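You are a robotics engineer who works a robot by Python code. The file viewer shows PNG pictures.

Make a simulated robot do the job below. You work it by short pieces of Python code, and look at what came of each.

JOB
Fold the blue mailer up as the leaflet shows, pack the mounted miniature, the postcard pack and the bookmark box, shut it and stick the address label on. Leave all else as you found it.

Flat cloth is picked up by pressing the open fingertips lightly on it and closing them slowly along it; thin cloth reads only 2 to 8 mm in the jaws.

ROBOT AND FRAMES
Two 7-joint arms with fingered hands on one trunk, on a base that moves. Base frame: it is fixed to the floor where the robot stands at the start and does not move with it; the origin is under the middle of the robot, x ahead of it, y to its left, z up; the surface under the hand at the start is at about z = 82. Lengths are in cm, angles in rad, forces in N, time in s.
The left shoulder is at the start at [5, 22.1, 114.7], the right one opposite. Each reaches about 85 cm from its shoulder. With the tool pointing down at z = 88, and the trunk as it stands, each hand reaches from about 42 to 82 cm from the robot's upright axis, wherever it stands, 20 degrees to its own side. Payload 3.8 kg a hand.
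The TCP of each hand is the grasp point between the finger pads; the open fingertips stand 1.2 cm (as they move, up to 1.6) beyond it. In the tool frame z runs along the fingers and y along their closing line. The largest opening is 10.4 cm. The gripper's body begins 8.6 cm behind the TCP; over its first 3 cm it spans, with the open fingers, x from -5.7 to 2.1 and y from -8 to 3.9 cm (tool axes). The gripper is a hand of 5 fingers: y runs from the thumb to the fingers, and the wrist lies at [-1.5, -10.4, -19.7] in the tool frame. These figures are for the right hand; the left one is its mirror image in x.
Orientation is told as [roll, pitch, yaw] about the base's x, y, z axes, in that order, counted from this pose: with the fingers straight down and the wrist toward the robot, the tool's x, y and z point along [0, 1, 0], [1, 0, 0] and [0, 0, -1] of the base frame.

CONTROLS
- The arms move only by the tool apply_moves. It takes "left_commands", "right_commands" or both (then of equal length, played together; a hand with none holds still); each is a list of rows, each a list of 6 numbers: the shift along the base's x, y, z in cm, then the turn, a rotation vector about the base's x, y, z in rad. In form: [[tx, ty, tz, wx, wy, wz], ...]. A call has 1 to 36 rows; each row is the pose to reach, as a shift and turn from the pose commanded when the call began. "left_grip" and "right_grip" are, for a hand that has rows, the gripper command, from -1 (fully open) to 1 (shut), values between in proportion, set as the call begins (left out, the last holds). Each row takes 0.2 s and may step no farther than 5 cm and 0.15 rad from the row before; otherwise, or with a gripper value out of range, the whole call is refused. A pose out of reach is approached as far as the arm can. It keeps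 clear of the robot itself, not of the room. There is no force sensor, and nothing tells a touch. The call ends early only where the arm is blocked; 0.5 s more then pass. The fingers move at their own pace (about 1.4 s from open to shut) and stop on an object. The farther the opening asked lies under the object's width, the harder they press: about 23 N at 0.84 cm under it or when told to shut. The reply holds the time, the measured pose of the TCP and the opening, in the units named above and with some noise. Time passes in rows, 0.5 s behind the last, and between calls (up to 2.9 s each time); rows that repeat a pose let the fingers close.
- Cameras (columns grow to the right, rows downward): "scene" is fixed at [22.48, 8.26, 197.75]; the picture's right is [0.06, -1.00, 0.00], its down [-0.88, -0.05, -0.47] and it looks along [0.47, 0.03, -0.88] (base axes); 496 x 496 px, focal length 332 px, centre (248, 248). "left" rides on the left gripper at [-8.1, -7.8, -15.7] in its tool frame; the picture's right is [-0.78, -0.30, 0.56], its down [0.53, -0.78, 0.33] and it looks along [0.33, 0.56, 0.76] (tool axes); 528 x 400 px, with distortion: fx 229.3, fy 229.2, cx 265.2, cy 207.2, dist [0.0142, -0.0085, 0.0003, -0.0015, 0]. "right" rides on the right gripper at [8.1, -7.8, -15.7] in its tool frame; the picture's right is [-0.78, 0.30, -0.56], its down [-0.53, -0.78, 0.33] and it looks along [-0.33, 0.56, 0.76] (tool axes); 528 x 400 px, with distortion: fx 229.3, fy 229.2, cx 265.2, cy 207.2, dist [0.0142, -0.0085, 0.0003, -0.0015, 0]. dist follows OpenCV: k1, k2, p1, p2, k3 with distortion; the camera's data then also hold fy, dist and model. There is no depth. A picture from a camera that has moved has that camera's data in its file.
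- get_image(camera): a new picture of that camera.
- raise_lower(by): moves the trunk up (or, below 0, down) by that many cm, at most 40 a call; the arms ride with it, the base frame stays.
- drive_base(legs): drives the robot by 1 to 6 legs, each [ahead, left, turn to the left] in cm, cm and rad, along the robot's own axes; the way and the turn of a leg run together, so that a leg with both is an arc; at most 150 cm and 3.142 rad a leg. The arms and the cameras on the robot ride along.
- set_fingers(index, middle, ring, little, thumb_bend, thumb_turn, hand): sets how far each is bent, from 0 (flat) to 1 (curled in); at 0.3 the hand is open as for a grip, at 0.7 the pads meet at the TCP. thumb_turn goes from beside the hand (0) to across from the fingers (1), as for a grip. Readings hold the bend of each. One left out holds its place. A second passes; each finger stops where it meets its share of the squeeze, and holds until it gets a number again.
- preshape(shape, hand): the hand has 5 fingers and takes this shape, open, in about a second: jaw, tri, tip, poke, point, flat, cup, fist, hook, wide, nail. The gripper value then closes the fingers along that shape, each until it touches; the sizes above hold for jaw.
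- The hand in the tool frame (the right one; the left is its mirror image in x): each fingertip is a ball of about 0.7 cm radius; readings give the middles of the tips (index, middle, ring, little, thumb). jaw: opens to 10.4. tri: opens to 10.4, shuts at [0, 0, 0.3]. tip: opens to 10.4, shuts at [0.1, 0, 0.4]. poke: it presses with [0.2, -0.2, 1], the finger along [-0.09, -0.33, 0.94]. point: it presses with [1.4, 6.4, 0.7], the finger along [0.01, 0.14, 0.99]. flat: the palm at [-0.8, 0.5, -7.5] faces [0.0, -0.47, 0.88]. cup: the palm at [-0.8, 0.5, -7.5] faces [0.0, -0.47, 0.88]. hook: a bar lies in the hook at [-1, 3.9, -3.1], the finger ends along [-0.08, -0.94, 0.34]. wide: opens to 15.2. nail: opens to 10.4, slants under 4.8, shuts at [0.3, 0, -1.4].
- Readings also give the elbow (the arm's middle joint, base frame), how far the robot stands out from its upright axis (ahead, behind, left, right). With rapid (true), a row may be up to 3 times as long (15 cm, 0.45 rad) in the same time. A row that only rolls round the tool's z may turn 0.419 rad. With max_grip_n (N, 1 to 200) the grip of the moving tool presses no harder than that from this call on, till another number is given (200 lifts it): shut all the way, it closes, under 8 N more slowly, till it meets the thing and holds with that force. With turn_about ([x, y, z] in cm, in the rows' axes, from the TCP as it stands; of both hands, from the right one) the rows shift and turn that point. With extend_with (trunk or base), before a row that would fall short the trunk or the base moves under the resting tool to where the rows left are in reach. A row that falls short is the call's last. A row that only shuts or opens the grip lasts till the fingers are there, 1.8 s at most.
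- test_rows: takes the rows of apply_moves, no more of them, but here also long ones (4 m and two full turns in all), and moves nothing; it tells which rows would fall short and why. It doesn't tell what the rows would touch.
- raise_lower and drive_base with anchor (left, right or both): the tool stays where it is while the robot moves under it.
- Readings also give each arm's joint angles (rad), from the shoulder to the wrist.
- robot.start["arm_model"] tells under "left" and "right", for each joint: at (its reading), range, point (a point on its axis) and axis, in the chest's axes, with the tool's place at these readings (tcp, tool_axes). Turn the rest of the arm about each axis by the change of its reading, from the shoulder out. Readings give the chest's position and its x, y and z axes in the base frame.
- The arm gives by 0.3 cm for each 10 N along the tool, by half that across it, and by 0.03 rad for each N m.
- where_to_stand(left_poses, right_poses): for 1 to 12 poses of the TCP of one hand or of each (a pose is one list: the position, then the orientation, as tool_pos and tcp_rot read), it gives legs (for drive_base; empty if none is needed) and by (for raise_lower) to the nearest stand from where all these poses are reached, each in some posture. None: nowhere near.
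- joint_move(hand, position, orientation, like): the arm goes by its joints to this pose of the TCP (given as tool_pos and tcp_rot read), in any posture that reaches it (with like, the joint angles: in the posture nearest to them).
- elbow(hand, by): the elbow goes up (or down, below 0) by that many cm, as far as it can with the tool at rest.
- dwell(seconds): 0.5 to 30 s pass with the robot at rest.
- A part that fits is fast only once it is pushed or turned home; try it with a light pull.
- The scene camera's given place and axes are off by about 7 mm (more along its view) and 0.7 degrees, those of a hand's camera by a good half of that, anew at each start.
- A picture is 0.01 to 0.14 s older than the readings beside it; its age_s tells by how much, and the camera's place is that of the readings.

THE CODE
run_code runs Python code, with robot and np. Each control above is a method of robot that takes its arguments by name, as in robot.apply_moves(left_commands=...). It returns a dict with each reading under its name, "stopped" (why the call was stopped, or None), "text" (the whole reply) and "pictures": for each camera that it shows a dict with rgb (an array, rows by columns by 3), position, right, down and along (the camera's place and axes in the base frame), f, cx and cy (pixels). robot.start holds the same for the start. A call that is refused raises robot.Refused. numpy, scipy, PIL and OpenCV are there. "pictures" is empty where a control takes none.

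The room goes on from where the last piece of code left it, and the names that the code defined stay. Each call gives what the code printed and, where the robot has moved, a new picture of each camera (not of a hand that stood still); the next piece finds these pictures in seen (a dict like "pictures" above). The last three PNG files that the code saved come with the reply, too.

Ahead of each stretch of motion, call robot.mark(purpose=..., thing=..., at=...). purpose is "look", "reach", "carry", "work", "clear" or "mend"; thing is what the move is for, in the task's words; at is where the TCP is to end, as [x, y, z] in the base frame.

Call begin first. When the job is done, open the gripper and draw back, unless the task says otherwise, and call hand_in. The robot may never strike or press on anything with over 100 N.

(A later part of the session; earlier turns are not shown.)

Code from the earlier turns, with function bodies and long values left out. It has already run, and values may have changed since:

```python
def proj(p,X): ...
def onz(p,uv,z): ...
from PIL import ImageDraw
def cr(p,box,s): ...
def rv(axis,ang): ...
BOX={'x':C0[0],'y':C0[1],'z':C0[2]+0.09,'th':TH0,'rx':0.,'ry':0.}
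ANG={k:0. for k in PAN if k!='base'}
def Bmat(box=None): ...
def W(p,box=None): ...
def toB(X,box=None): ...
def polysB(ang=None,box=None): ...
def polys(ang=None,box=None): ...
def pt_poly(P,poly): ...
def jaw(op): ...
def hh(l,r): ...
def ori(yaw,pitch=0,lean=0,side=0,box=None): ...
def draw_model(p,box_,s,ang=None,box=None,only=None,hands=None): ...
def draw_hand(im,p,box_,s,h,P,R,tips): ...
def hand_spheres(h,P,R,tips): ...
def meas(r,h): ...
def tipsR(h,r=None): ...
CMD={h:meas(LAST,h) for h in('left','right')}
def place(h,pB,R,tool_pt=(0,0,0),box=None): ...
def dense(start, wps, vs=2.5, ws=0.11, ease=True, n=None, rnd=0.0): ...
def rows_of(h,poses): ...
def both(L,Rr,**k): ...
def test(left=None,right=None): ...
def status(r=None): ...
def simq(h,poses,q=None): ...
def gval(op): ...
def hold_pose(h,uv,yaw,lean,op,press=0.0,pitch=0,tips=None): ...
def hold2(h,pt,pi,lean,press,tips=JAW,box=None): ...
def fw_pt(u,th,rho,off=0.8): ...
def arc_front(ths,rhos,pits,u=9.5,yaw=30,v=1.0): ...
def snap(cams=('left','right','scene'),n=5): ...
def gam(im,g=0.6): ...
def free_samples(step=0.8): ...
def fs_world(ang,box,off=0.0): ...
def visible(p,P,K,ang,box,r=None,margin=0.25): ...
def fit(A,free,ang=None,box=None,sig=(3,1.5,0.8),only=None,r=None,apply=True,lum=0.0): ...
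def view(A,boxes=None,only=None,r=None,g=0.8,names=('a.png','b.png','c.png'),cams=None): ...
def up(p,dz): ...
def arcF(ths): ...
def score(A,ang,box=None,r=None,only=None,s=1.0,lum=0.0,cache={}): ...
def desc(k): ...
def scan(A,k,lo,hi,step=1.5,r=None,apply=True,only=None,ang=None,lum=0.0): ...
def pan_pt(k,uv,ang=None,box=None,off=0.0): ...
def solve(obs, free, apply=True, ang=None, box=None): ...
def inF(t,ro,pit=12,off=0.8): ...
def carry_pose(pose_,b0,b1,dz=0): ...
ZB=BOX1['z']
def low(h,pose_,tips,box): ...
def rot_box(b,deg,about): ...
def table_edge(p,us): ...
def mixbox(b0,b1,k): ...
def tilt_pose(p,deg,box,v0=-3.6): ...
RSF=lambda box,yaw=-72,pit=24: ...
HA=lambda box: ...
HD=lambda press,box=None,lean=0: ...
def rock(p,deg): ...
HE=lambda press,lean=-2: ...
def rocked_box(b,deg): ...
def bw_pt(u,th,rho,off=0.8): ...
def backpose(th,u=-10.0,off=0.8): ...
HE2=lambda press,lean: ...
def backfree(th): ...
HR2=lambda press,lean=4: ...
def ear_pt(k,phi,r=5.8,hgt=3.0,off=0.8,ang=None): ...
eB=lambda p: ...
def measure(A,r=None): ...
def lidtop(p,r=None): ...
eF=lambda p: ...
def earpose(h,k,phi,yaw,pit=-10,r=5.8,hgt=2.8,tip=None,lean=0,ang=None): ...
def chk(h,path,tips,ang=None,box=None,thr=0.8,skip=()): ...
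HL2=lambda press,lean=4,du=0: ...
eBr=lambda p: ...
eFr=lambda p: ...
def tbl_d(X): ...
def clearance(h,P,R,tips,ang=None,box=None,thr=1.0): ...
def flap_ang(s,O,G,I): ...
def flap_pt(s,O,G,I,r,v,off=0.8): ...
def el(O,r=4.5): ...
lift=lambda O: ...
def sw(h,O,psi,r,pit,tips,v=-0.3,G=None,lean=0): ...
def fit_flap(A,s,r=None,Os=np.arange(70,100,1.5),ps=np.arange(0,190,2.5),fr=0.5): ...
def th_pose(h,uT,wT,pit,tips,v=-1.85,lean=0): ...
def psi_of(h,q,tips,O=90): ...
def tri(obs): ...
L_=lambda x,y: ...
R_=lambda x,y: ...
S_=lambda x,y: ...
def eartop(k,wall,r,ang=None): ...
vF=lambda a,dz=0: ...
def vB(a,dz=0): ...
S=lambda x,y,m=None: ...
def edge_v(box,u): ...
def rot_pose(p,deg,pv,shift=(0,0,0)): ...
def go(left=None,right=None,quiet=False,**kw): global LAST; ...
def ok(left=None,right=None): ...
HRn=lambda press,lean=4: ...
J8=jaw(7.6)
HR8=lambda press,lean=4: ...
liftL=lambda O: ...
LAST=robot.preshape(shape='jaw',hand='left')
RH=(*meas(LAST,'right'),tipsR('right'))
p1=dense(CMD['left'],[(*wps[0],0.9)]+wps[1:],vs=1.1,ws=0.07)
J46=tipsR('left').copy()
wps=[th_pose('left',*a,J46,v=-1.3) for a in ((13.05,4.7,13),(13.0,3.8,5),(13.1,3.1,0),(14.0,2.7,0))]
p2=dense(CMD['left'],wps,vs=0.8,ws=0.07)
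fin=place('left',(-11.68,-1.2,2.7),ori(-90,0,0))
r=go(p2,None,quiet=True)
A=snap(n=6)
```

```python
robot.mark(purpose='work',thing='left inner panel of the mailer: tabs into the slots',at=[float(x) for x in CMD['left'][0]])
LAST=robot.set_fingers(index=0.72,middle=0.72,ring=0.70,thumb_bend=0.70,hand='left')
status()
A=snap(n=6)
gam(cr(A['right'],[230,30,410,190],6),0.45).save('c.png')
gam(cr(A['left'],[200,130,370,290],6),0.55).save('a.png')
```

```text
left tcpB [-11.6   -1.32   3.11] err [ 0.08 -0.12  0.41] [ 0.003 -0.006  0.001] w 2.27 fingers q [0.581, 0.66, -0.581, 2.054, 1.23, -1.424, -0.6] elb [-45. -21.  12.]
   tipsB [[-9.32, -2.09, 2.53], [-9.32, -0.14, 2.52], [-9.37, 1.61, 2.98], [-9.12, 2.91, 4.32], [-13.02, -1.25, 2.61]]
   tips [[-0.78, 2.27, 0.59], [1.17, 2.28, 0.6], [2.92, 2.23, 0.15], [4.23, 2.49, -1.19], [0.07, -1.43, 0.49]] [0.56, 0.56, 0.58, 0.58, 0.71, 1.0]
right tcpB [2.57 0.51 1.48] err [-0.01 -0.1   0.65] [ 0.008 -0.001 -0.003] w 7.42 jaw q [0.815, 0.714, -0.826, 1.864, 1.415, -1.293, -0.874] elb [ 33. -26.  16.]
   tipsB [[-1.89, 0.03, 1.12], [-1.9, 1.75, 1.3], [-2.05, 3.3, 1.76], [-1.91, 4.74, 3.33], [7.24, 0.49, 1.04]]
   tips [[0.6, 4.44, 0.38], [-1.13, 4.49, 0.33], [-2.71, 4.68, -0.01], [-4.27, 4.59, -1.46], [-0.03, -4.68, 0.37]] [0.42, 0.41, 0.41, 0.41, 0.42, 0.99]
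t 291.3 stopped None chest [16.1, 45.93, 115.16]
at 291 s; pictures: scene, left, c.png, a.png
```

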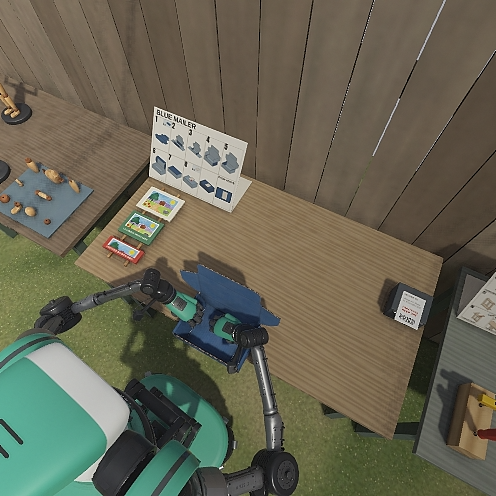

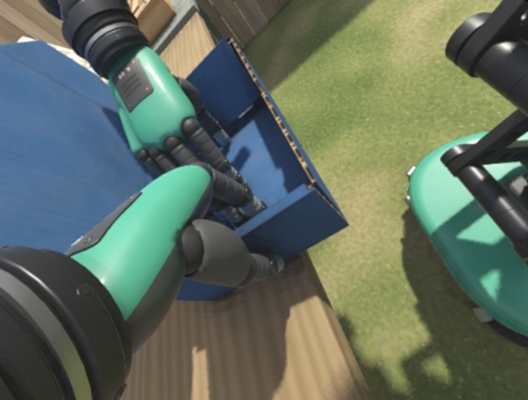

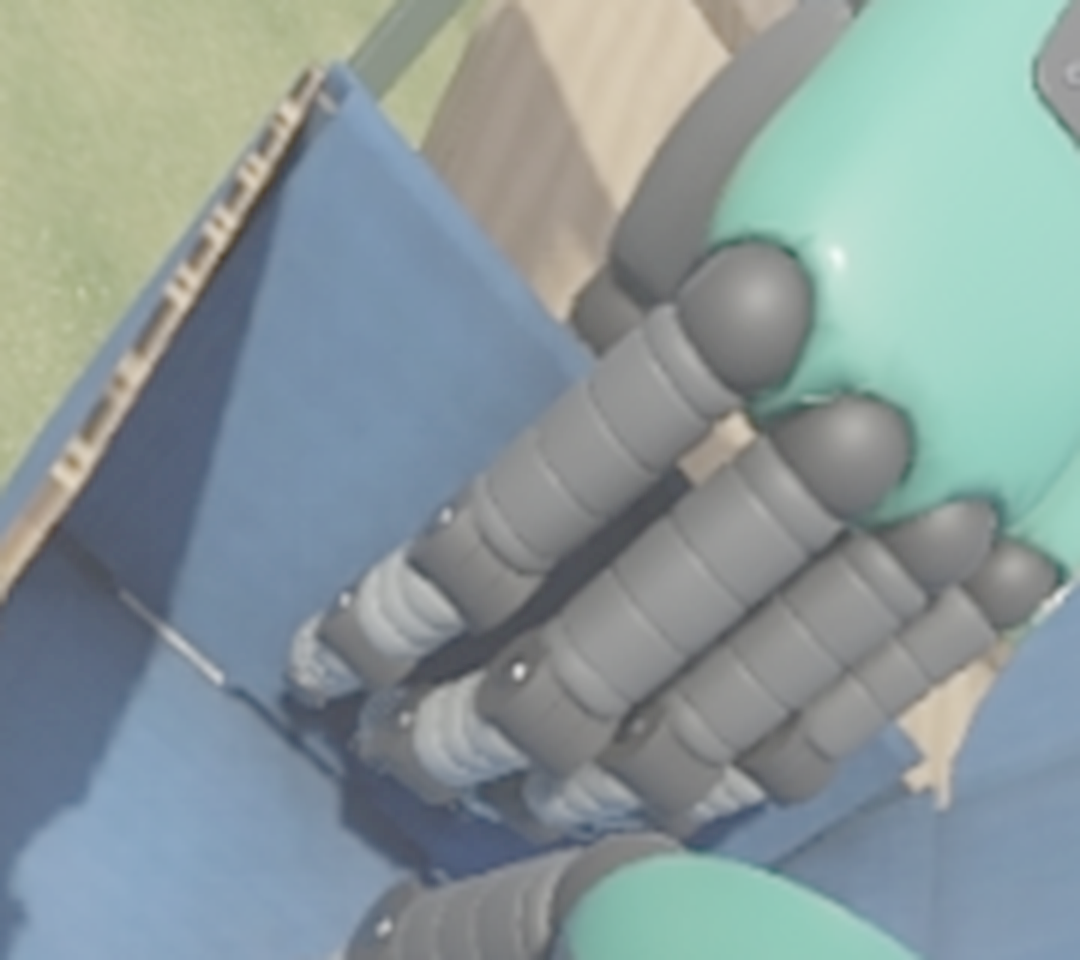

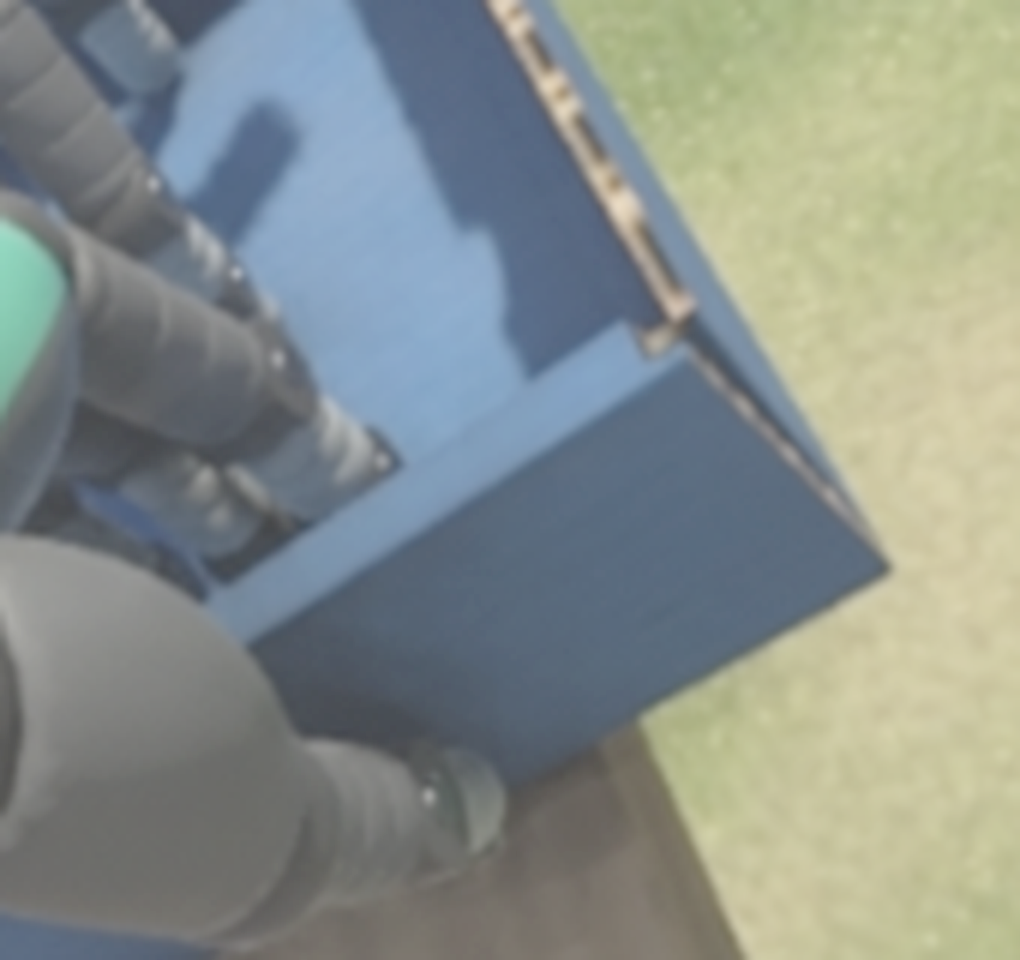

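```python
q=up(CMD['left'],0.65)
go(dense(CMD['left'],[q],n=2,ease=False)+[q]*3,None)
A=snap(n=6)
gam(cr(A['right'],[230,30,410,190],6),0.45).save('c.png')
gam(cr(A['left'],[200,130,370,290],6),0.55).save('a.png')
```

```text
left tcpB [-11.55  -1.34   3.16] err [ 0.13 -0.14 -0.19] [-0.    -0.004 -0.001] w 2.27 fingers q [0.586, 0.66, -0.579, 2.056, 1.236, -1.431, -0.599] elb [-45. -20.  12.]
   tipsB [[-9.28, -2.12, 2.58], [-9.24, -0.21, 2.51], [-9.41, 1.6, 2.85], [-9.06, 2.89, 4.36], [-12.98, -1.27, 2.66]]
   tips [[-0.78, 2.27, 0.59], [1.13, 2.31, 0.66], [2.94, 2.14, 0.31], [4.23, 2.49, -1.19], [0.07, -1.43, 0.49]] [0.56, 0.56, 0.58, 0.58, 0.71, 1.0]
right tcpB [2.56 0.54 1.48] err [-0.03 -0.07  0.65] [ 0.006 -0.003 -0.002] w 7.42 jaw q [0.815, 0.714, -0.826, 1.866, 1.415, -1.293, -0.873] elb [ 33. -26.  16.]
   tipsB [[-1.9, 0.05, 1.11], [-1.91, 1.77, 1.29], [-2.07, 3.33, 1.75], [-1.93, 4.77, 3.31], [7.23, 0.52, 1.05]]
   tips [[0.6, 4.44, 0.38], [-1.13, 4.49, 0.33], [-2.71, 4.68, -0.01], [-4.27, 4.59, -1.46], [-0.03, -4.68, 0.37]] [0.41, 0.41, 0.41, 0.41, 0.42, 0.99]
t 292.3 stopped None chest [16.15, 45.89, 115.16]
at 292 s; pictures: scene, c.png, a.png
```

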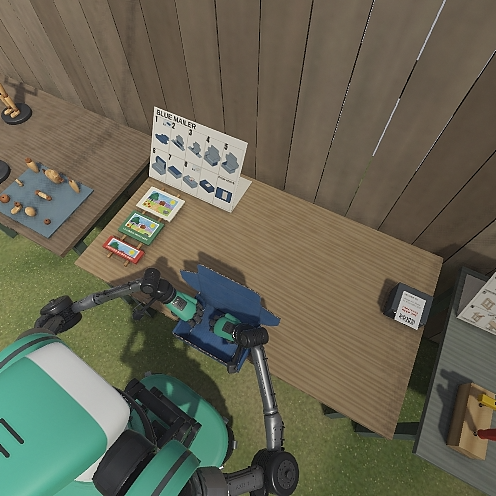

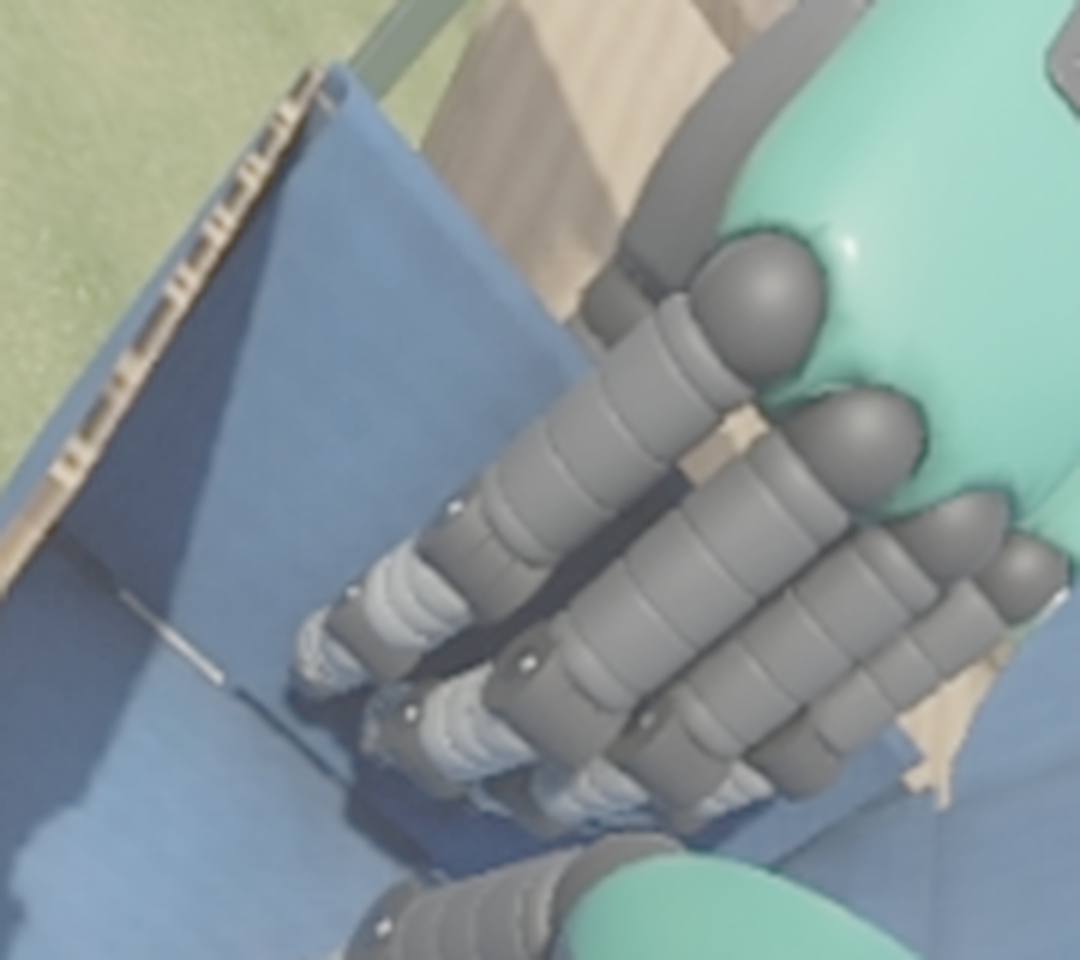

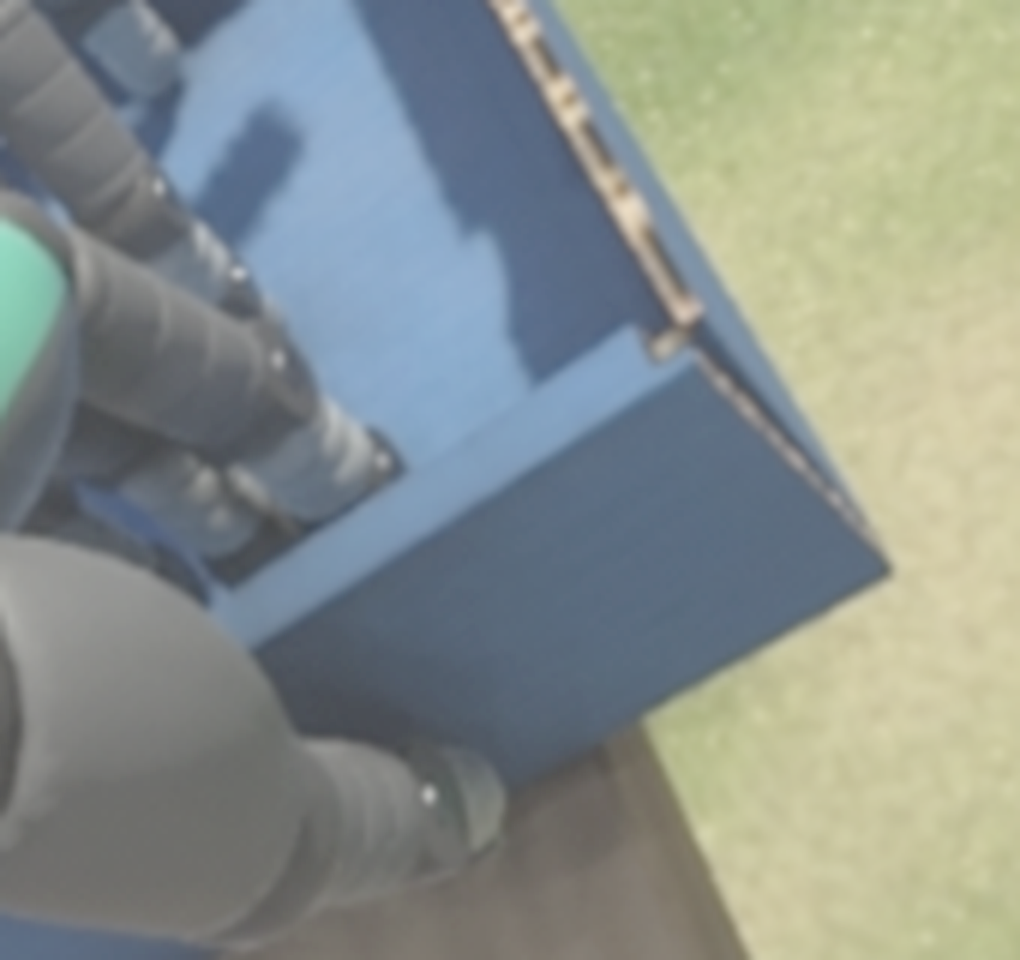

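```python
def tilt(p,deg,pv,axis):
    Q=rv(axis,np.radians(deg)); return pv+Q@(p[0]-pv),Q@p[1]
vax=Bmat()[:,1]
q0=up(CMD['left'],-0.15); pvT=q0[0]+q0[1]@np.array(LAST['left_fingertips'][4])
q=tilt(q0,-7,pvT,vax); print(toB(q[0]+np.array(LAST['left_fingertips'])@q[1].T).round(2))
go(dense(CMD['left'],[q],n=3,ease=False)+[q],None)
A=snap(n=6)
gam(cr(A['right'],[230,30,410,190],6),0.45).save('c.png')
gam(cr(A['left'],[200,130,370,290],6),0.55).save('a.png')
```

```text
[[ -9.43  -1.98   3.06]
 [ -9.38  -0.07   3.  ]
 [ -9.59   1.74   3.32]
 [ -9.42   3.03   4.86]
 [-13.11  -1.13   2.71]]
left tcpB [-11.61  -1.22   3.34] err [ 0.14 -0.02 -0.03] [0.003 0.002 0.003] w 2.12 fingers q [0.501, 0.688, -0.503, 2.063, 1.318, -1.34, -0.681] elb [-46. -22.  12.]
   tipsB [[-9.44, -2.03, 2.87], [-9.45, -0.12, 2.78], [-9.55, 1.76, 3.26], [-9.23, 3.1, 4.83], [-12.97, -1.15, 2.68]]
   tips [[-0.82, 2.09, 0.72], [1.09, 2.08, 0.81], [2.98, 2.04, 0.33], [4.32, 2.55, -1.18], [0.07, -1.43, 0.49]] [0.57, 0.57, 0.58, 0.58, 0.71, 1.0]
right tcpB [2.57 0.54 1.48] err [-0.01 -0.07  0.65] [ 0.009 -0.002 -0.002] w 7.42 jaw q [0.815, 0.714, -0.826, 1.864, 1.415, -1.293, -0.873] elb [ 33. -26.  16.]
   tipsB [[-1.88, 0.05, 1.11], [-1.9, 1.77, 1.3], [-2.06, 3.32, 1.76], [-1.92, 4.76, 3.33], [7.25, 0.51, 1.04]]
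   tips [[0.6, 4.44, 0.38], [-1.13, 4.49, 0.33], [-2.71, 4.68, -0.01], [-4.27, 4.59, -1.46], [-0.03, -4.68, 0.37]] [0.41, 0.41, 0.41, 0.41, 0.42, 0.99]
t 293.6 stopped None chest [16.12, 45.91, 115.16]
at 294 s; pictures: scene, left, c.png, a.png
```

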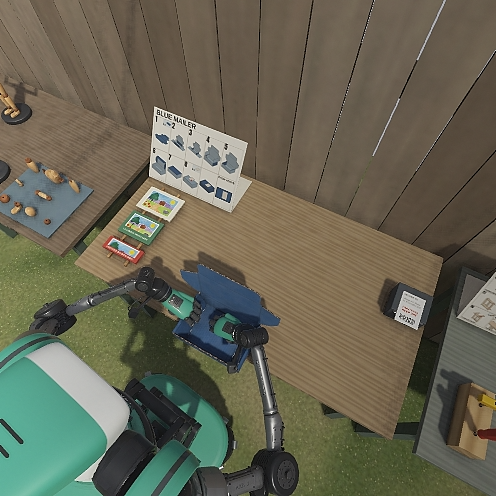

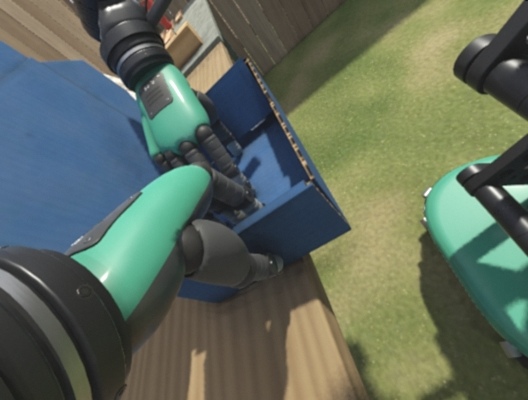

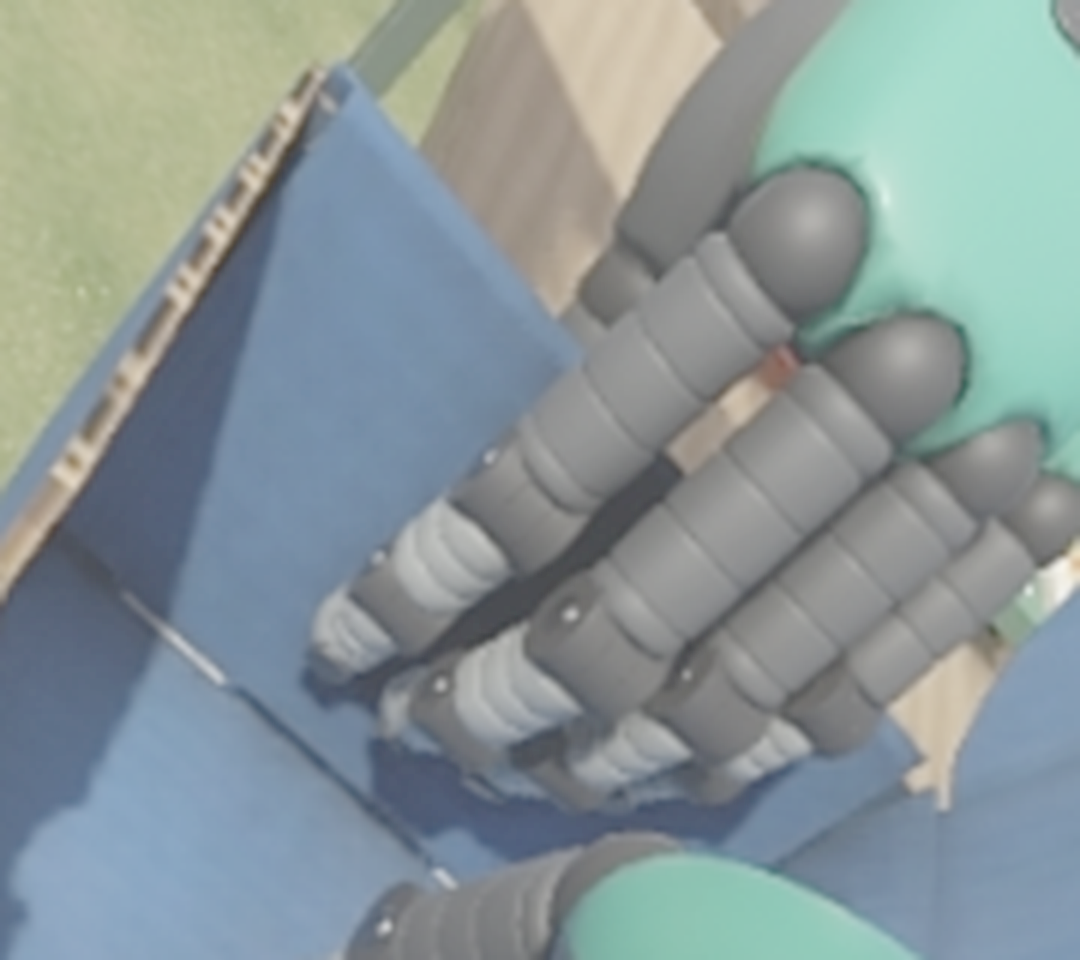

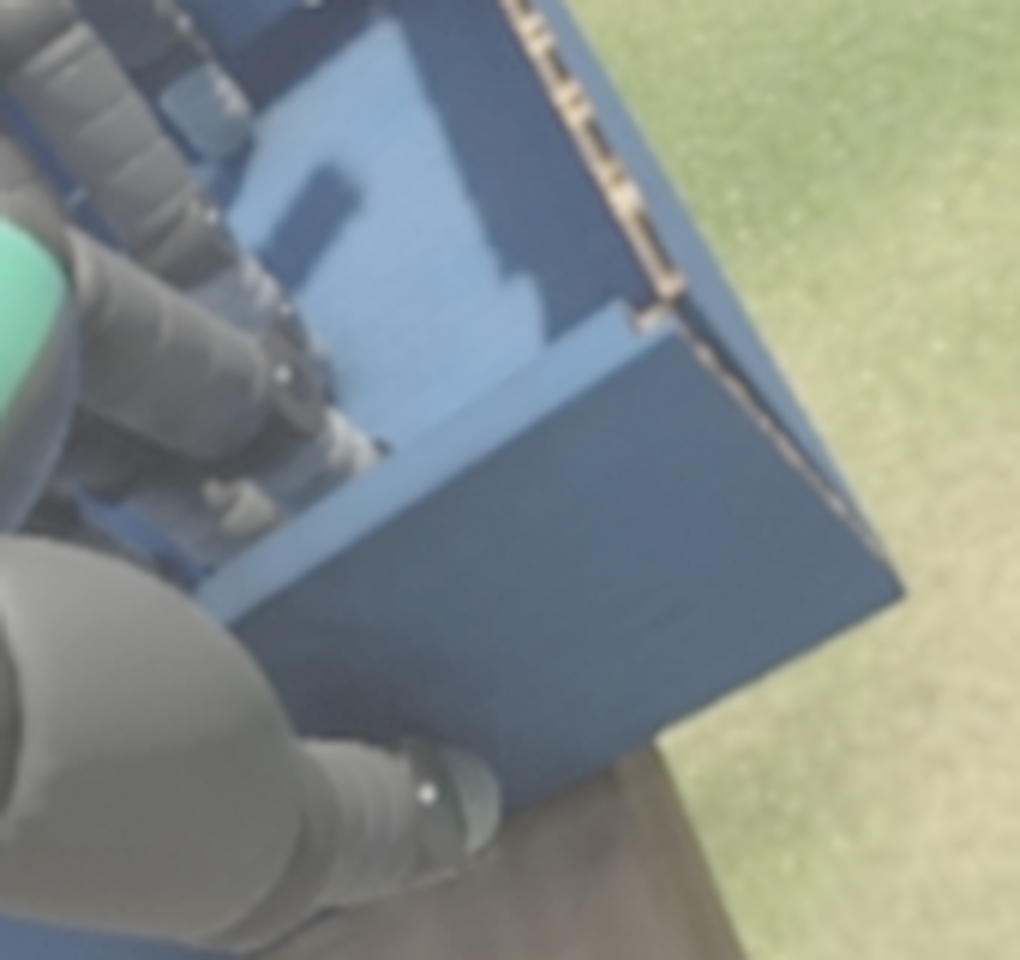

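```python
A=snap(n=12)
fit(A,['pose','F','B','L'],r=LAST,only=['base','F','B','L','T','Wr','Wl'])
R=A['right']; Lc=A['left']
for nm,px in (('tab front',(122,592)),('tab rear',(224,682)),('rear tab front',(437,872)),('panel bottom mid',(330,770))):
    print(nm,toB(onz(R,np.array([230,30])+np.array(px)/6-.5,ZB+0.2)).round(2))
def ov(c,bx,s,g,pts,nm):
    im=gam(cr(A[c],bx,s),g); d=ImageDraw.Draw(im)
    for col,P in pts:
        for x_,y_ in (proj(A[c],W(np.array(P,float)))+.5-np.array(bx[:2]))*s: d.ellipse([x_-2.5,y_-2.5,x_+2.5,y_+2.5],fill=col)
    im.save(nm)
ov('left',[285,165,335,215],20,0.55,[],'a.png')
ov('right',[265,30,315,80],20,0.45,[],'b.png')
ov('right',[235,110,315,190],13,0.45,[((255,0,0),[(-11.17,v,0.1) for v in (-5.7,-2.5,2.5)]),((255,255,0),[(-u,-7.6,0.1) for u in (8,9,10,11)]),((0,255,0),[(-u,-2.7,0.1) for u in (8,9,10,11)])],'c.png')
print(toB(R['position']),toB(Lc['position']))
```

```text
fit {'x': 48.99, 'y': 20.9, 'th': -0.437, 'F': 94.22, 'B': 79.88, 'L': 4.99} th deg -25.05 score 17.84
tab front [[-9.47 -4.26  0.2 ]]
tab rear [[-9.5  -1.81  0.2 ]]
rear tab front [[-9.51  4.03  0.2 ]]
panel bottom mid [[-9.65  0.92  0.2 ]]
[10.316 -8.186 16.448] [-21.475  -8.751  18.021]
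at 294 s; pictures: a.png, b.png, c.png
```

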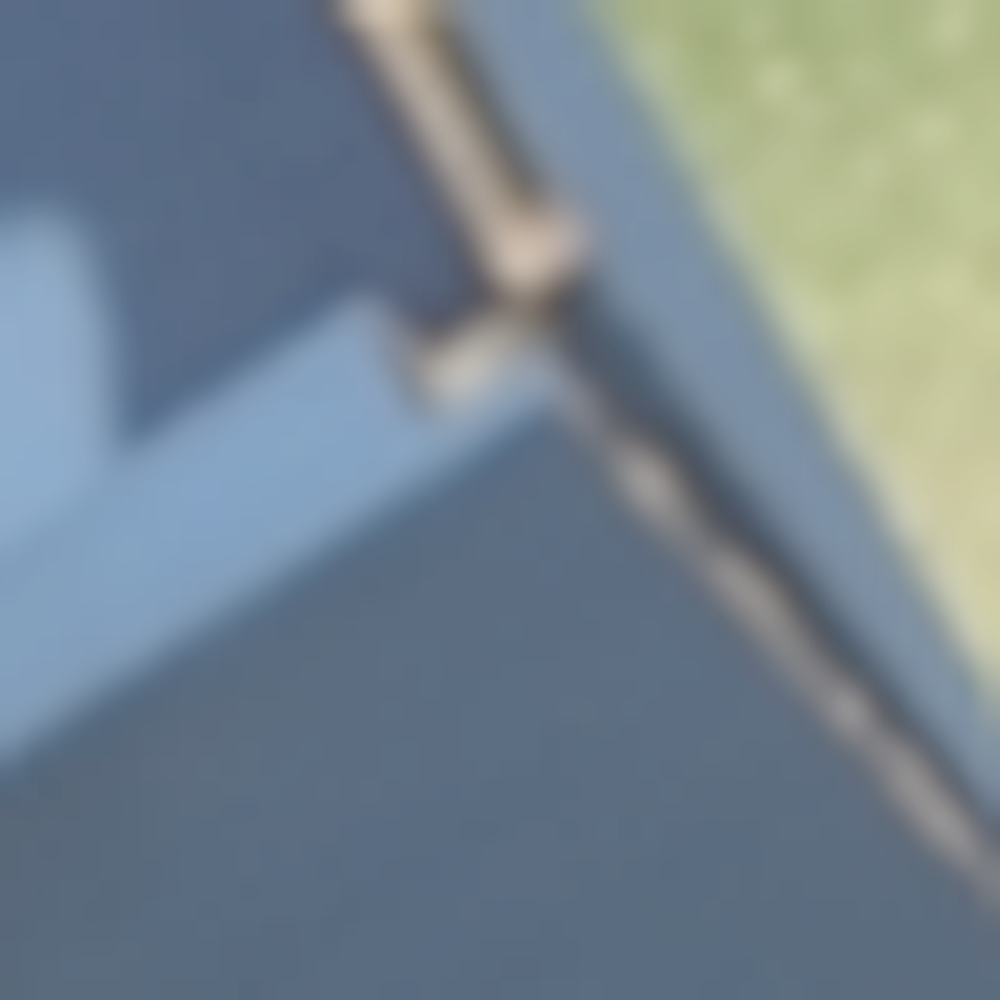

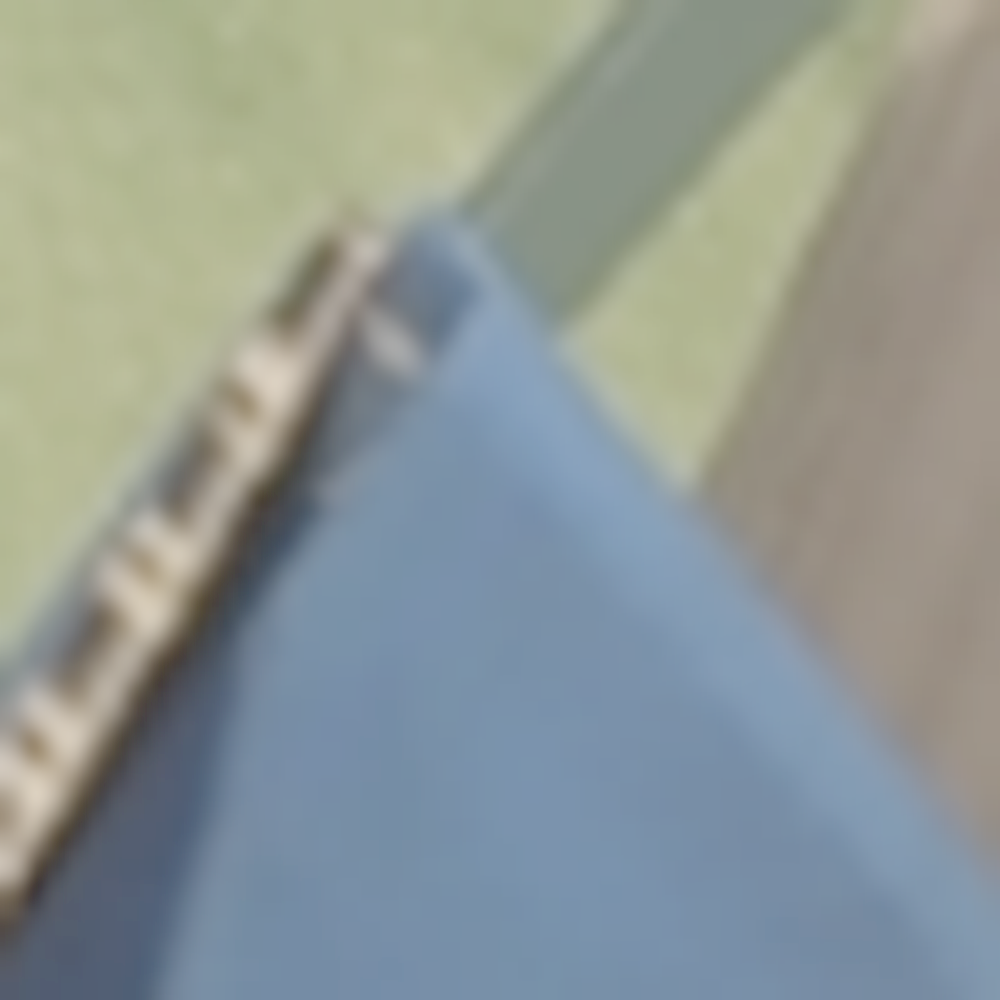

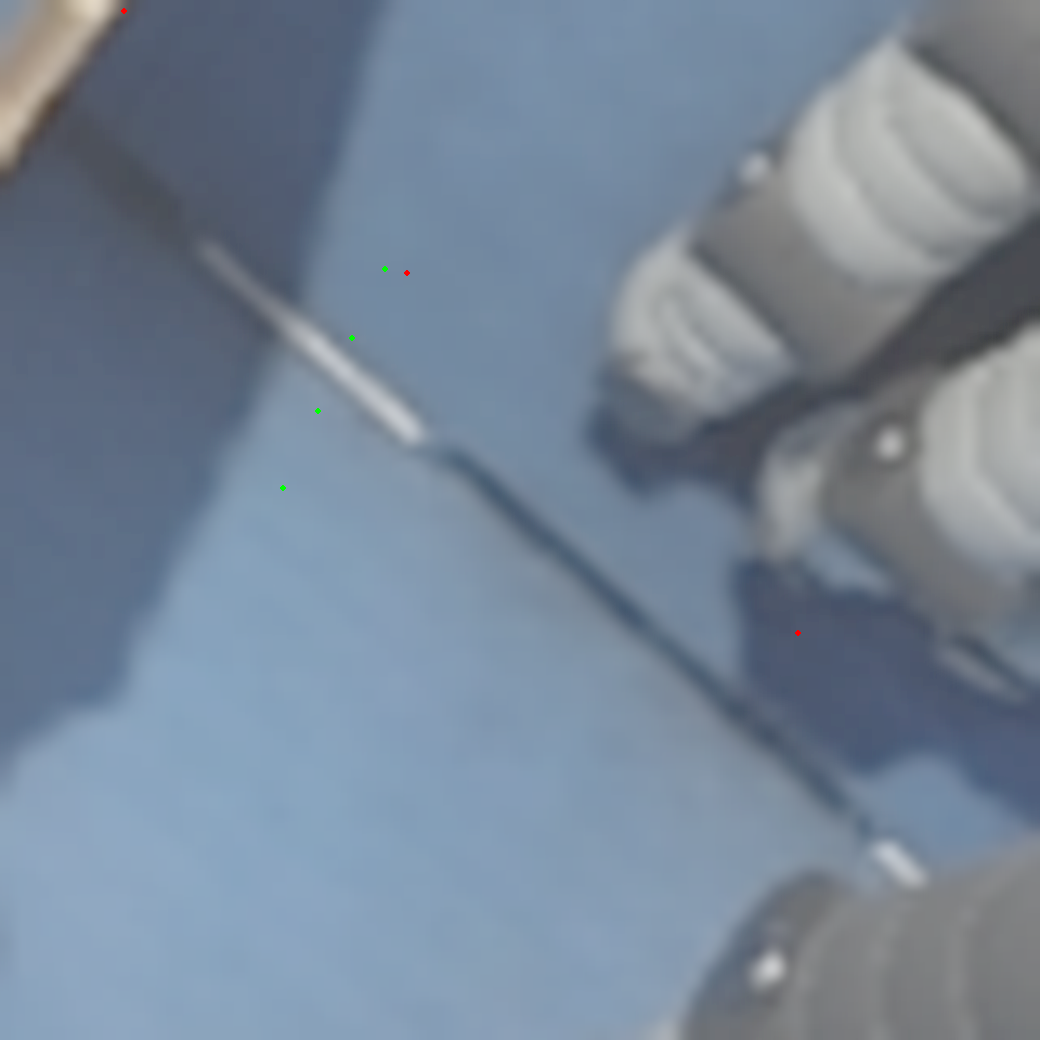

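```python
BOX.update(x=49.75,y=20.5,th=-0.435); ANG.update(F=88,B=86,L=-1.7,Gl=100,Il=66,Ol=89,Or=87,Gr=80,Ir=55)
fit(A,['pose'],r=LAST,only=['base','F','B','L','T','Wr','Wl'],sig=(1.5,0.8),apply=False)
J34=np.array([[0.6,2.4,0.45],[-1.1,2.45,0.45],[-2.7,2.5,0.1],[-4.25,2.5,-1.2],[0,-2.45,0.25]])
Rr=ori(90,0,0)
wp=[up(CMD['right'],4.5),place('right',(3.3,0,9.3),ori(90,0,2)),place('right',(10.6,-1.2,9.8),Rr),(*place('right',(11.3,-1.2,7.5),Rr),1.5),(*place('right',(11.55,-1.2,3.2),Rr),1.2)]
pr=dense(CMD['right'],wp,vs=2.6)
LH=(*meas(LAST,'left'),tipsR('left'))
print(len(pr),chk('right',pr[:8],lambda i:jaw(max(3.4,7.6-1.4*i)),thr=0.7,skip=('base','tbl')),min(hh(LH,(*q,J8)) for q in pr))
if ok(None,pr):
    robot.mark(purpose='mend',thing='right inner panel of the mailer, which sprang back',at=[float(x) for x in pr[-1][0]])
    go(None,pr,right_grip=gval(3.4))
    ANG.update(Or=89,Gr=95,Ir=70)
    A=snap(n=5)
    view(A,r=LAST,g=0.6)
```

```text
fit {'x': 49.72, 'y': 20.6, 'th': -0.436} th deg -25.0 score 16.55
13 {('Ir', 'thumb'): (-1.07, 0), ('Or', 'thumb'): (0.4, 7), ('Gr', 'thumb'): (0.4, 7)} (2.5, 'ring', 'middle')
left tcpB [-11.61  -1.3    3.36] err [ 0.14 -0.1  -0.01] [0.004 0.    0.002] w 2.12 fingers q [0.501, 0.689, -0.499, 2.065, 1.323, -1.34, -0.682] elb [-47. -22.  12.]
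   tipsB [[-9.45, -2.12, 2.89], [-9.45, -0.21, 2.81], [-9.55, 1.68, 3.29], [-9.23, 3.01, 4.86], [-13.11, -1.27, 2.69]]
   tips [[-0.82, 2.09, 0.72], [1.09, 2.08, 0.81], [2.98, 2.04, 0.33], [4.32, 2.55, -1.18], [0.04, -1.57, 0.48]] [0.56, 0.57, 0.58, 0.58, 0.71, 1.0]
right tcpB [11.63 -1.19  3.24] err [0.08 0.01 0.04] [ 0.003  0.001 -0.005] w 3.47 jaw q [0.773, 0.909, -0.696, 1.862, 1.625, -1.405, -1.014] elb [ 37. -29.  19.]
   tipsB [[9.13, -1.83, 2.87], [9.17, -0.08, 2.95], [9.19, 1.5, 3.23], [8.92, 3.14, 4.48], [14.2, -1.2, 2.93]]
   tips [[0.66, 2.5, 0.37], [-1.1, 2.47, 0.29], [-2.68, 2.46, 0.02], [-4.32, 2.74, -1.23], [0.0, -2.57, 0.3]] [0.57, 0.57, 0.57, 0.57, 0.58, 1.0]
t 296.7 stopped None chest [16.26, 45.79, 115.22]
at 297 s; pictures: scene, right, a.png, b.png, c.png
```

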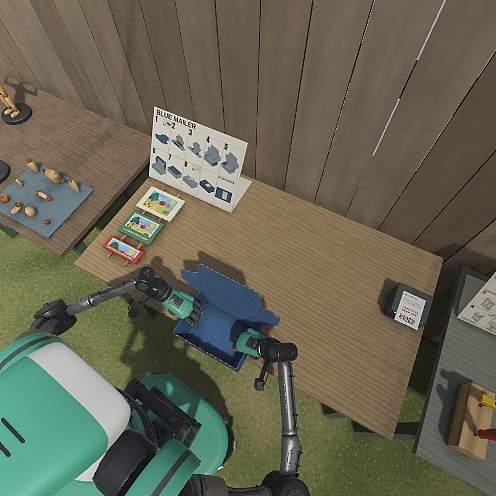

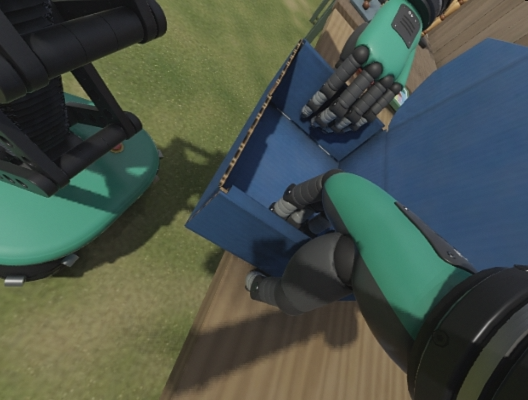

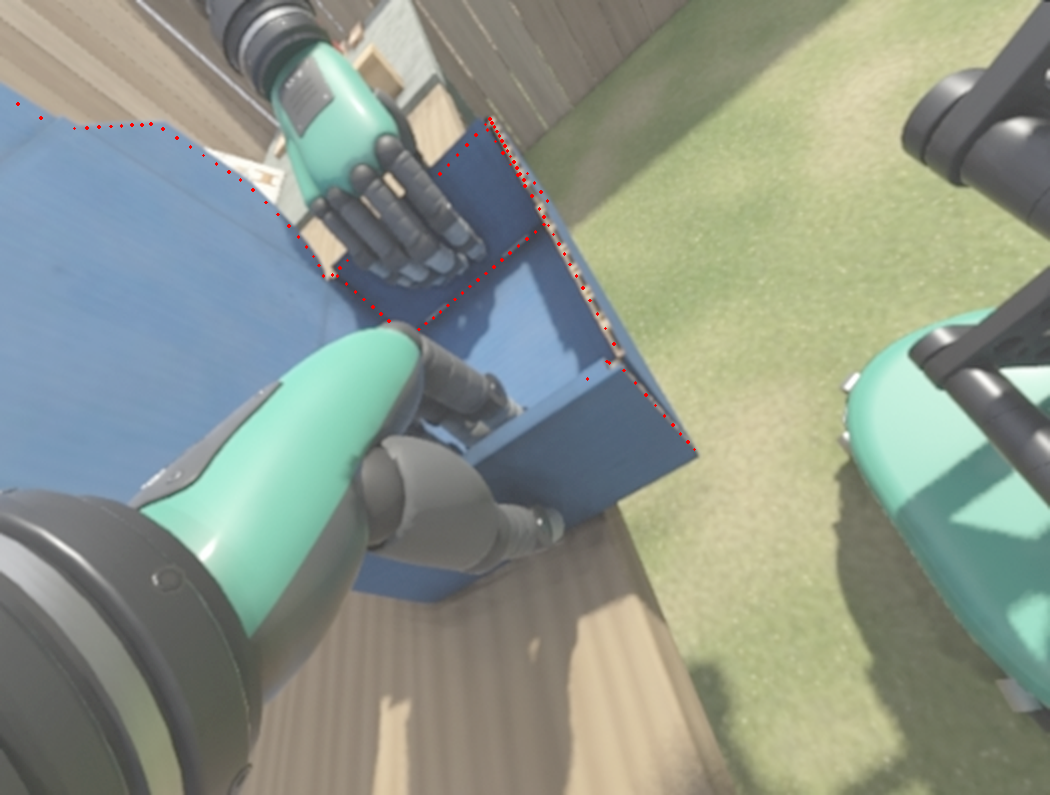

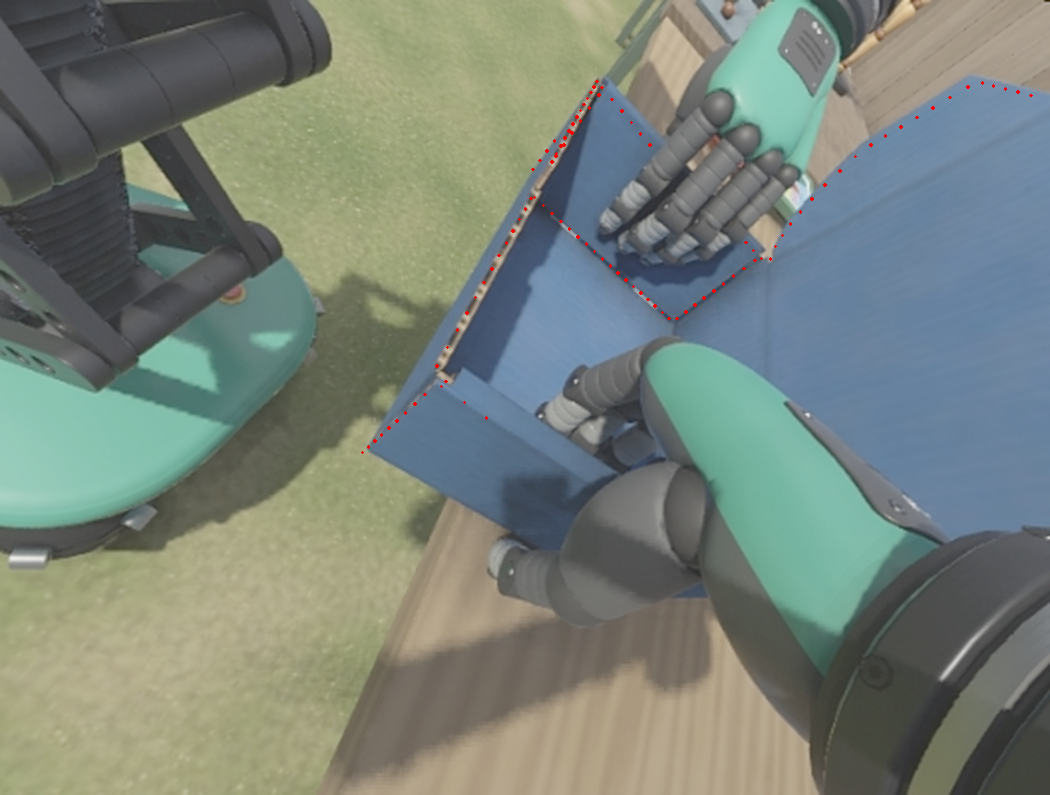

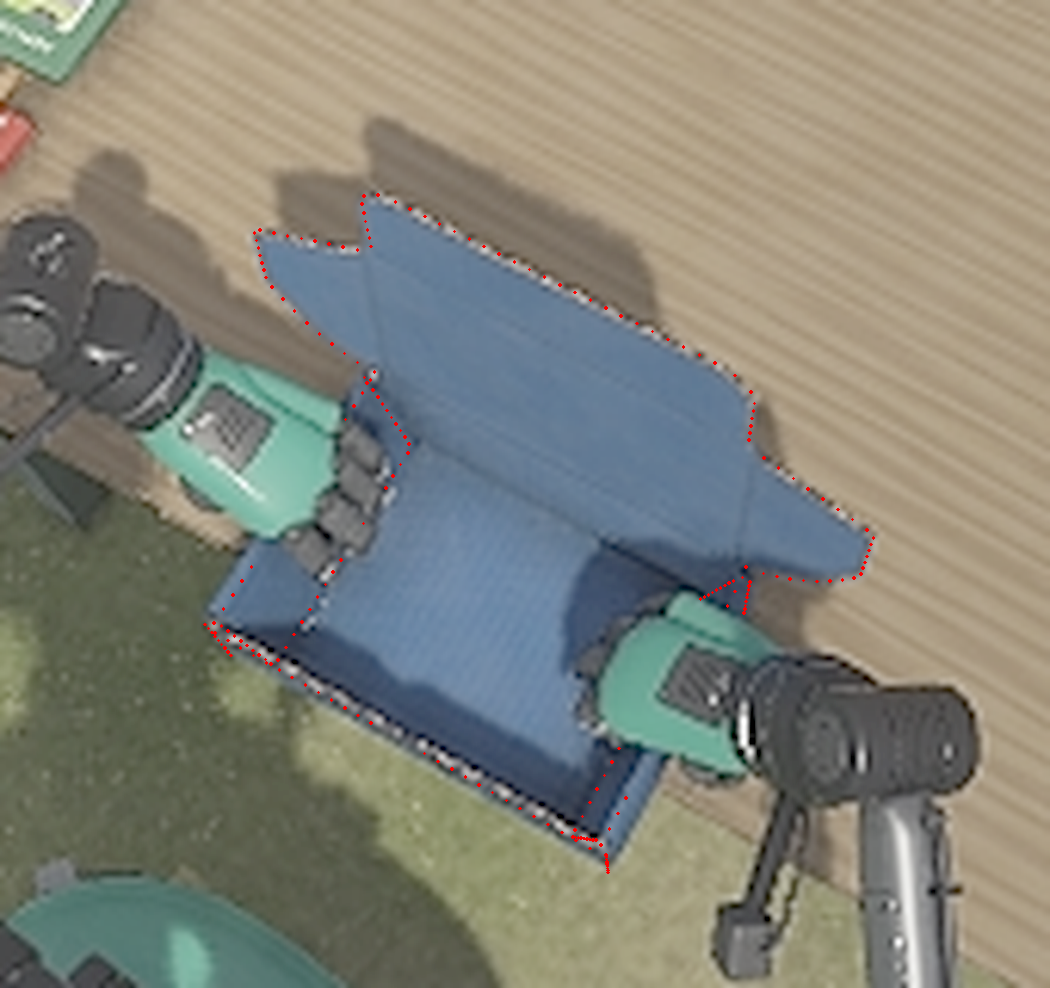

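```python
uax=Bmat()[:,0]
def sh(p,d): return (p[0]+Bmat()@np.array(d,float),p[1])
robot.mark(purpose='work',thing='both inner panels of the mailer: tabs into the slots',at=[float(x) for x in sh(CMD['right'],(1.6,0,0))[0]])
l,r_=both([sh(CMD['left'],(-1.0,0,0))],[sh(CMD['right'],(1.2,0,0))],vs=0.35,ease=False)
go(l,r_)
A=snap(n=6)
gam(cr(A['right'],[240,25,400,185],6.5),0.45).save('c.png')
gam(cr(A['left'],[150,40,310,200],6.5),0.5).save('a.png')
```

```text
left tcpB [-12.32  -1.25   3.51] err [ 0.43 -0.05  0.14] [ 0.005 -0.008 -0.004] w 2.11 fingers q [0.483, 0.71, -0.478, 2.07, 1.346, -1.335, -0.703] elb [-47. -23.  12.]
   tipsB [[-10.07, -2.13, 3.12], [-10.02, 0.02, 3.04], [-10.13, 1.75, 3.44], [-9.93, 3.06, 5.03], [-13.6, -1.19, 2.85]]
   tips [[-0.88, 2.19, 0.67], [1.27, 2.22, 0.77], [3.01, 2.15, 0.36], [4.32, 2.55, -1.18], [0.05, -1.35, 0.49]] [0.55, 0.56, 0.57, 0.58, 0.72, 1.0]
right tcpB [12.73 -1.35  3.27] err [-0.02 -0.15  0.07] [0.004 0.004 0.002] w 3.29 jaw q [0.764, 0.929, -0.682, 1.854, 1.649, -1.41, -1.045] elb [ 37. -30.  19.]
   tipsB [[10.13, -2.08, 2.81], [10.08, -0.27, 2.71], [10.18, 1.38, 3.19], [9.99, 2.96, 4.52], [15.3, -1.34, 2.96]]
   tips [[0.73, 2.6, 0.46], [-1.08, 2.65, 0.57], [-2.73, 2.55, 0.1], [-4.32, 2.74, -1.23], [0.0, -2.57, 0.3]] [0.55, 0.55, 0.55, 0.57, 0.58, 1.0]
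t 298.0 stopped None chest [16.27, 45.79, 115.22]
at 298 s; pictures: scene, right, left, c.png, a.png
```

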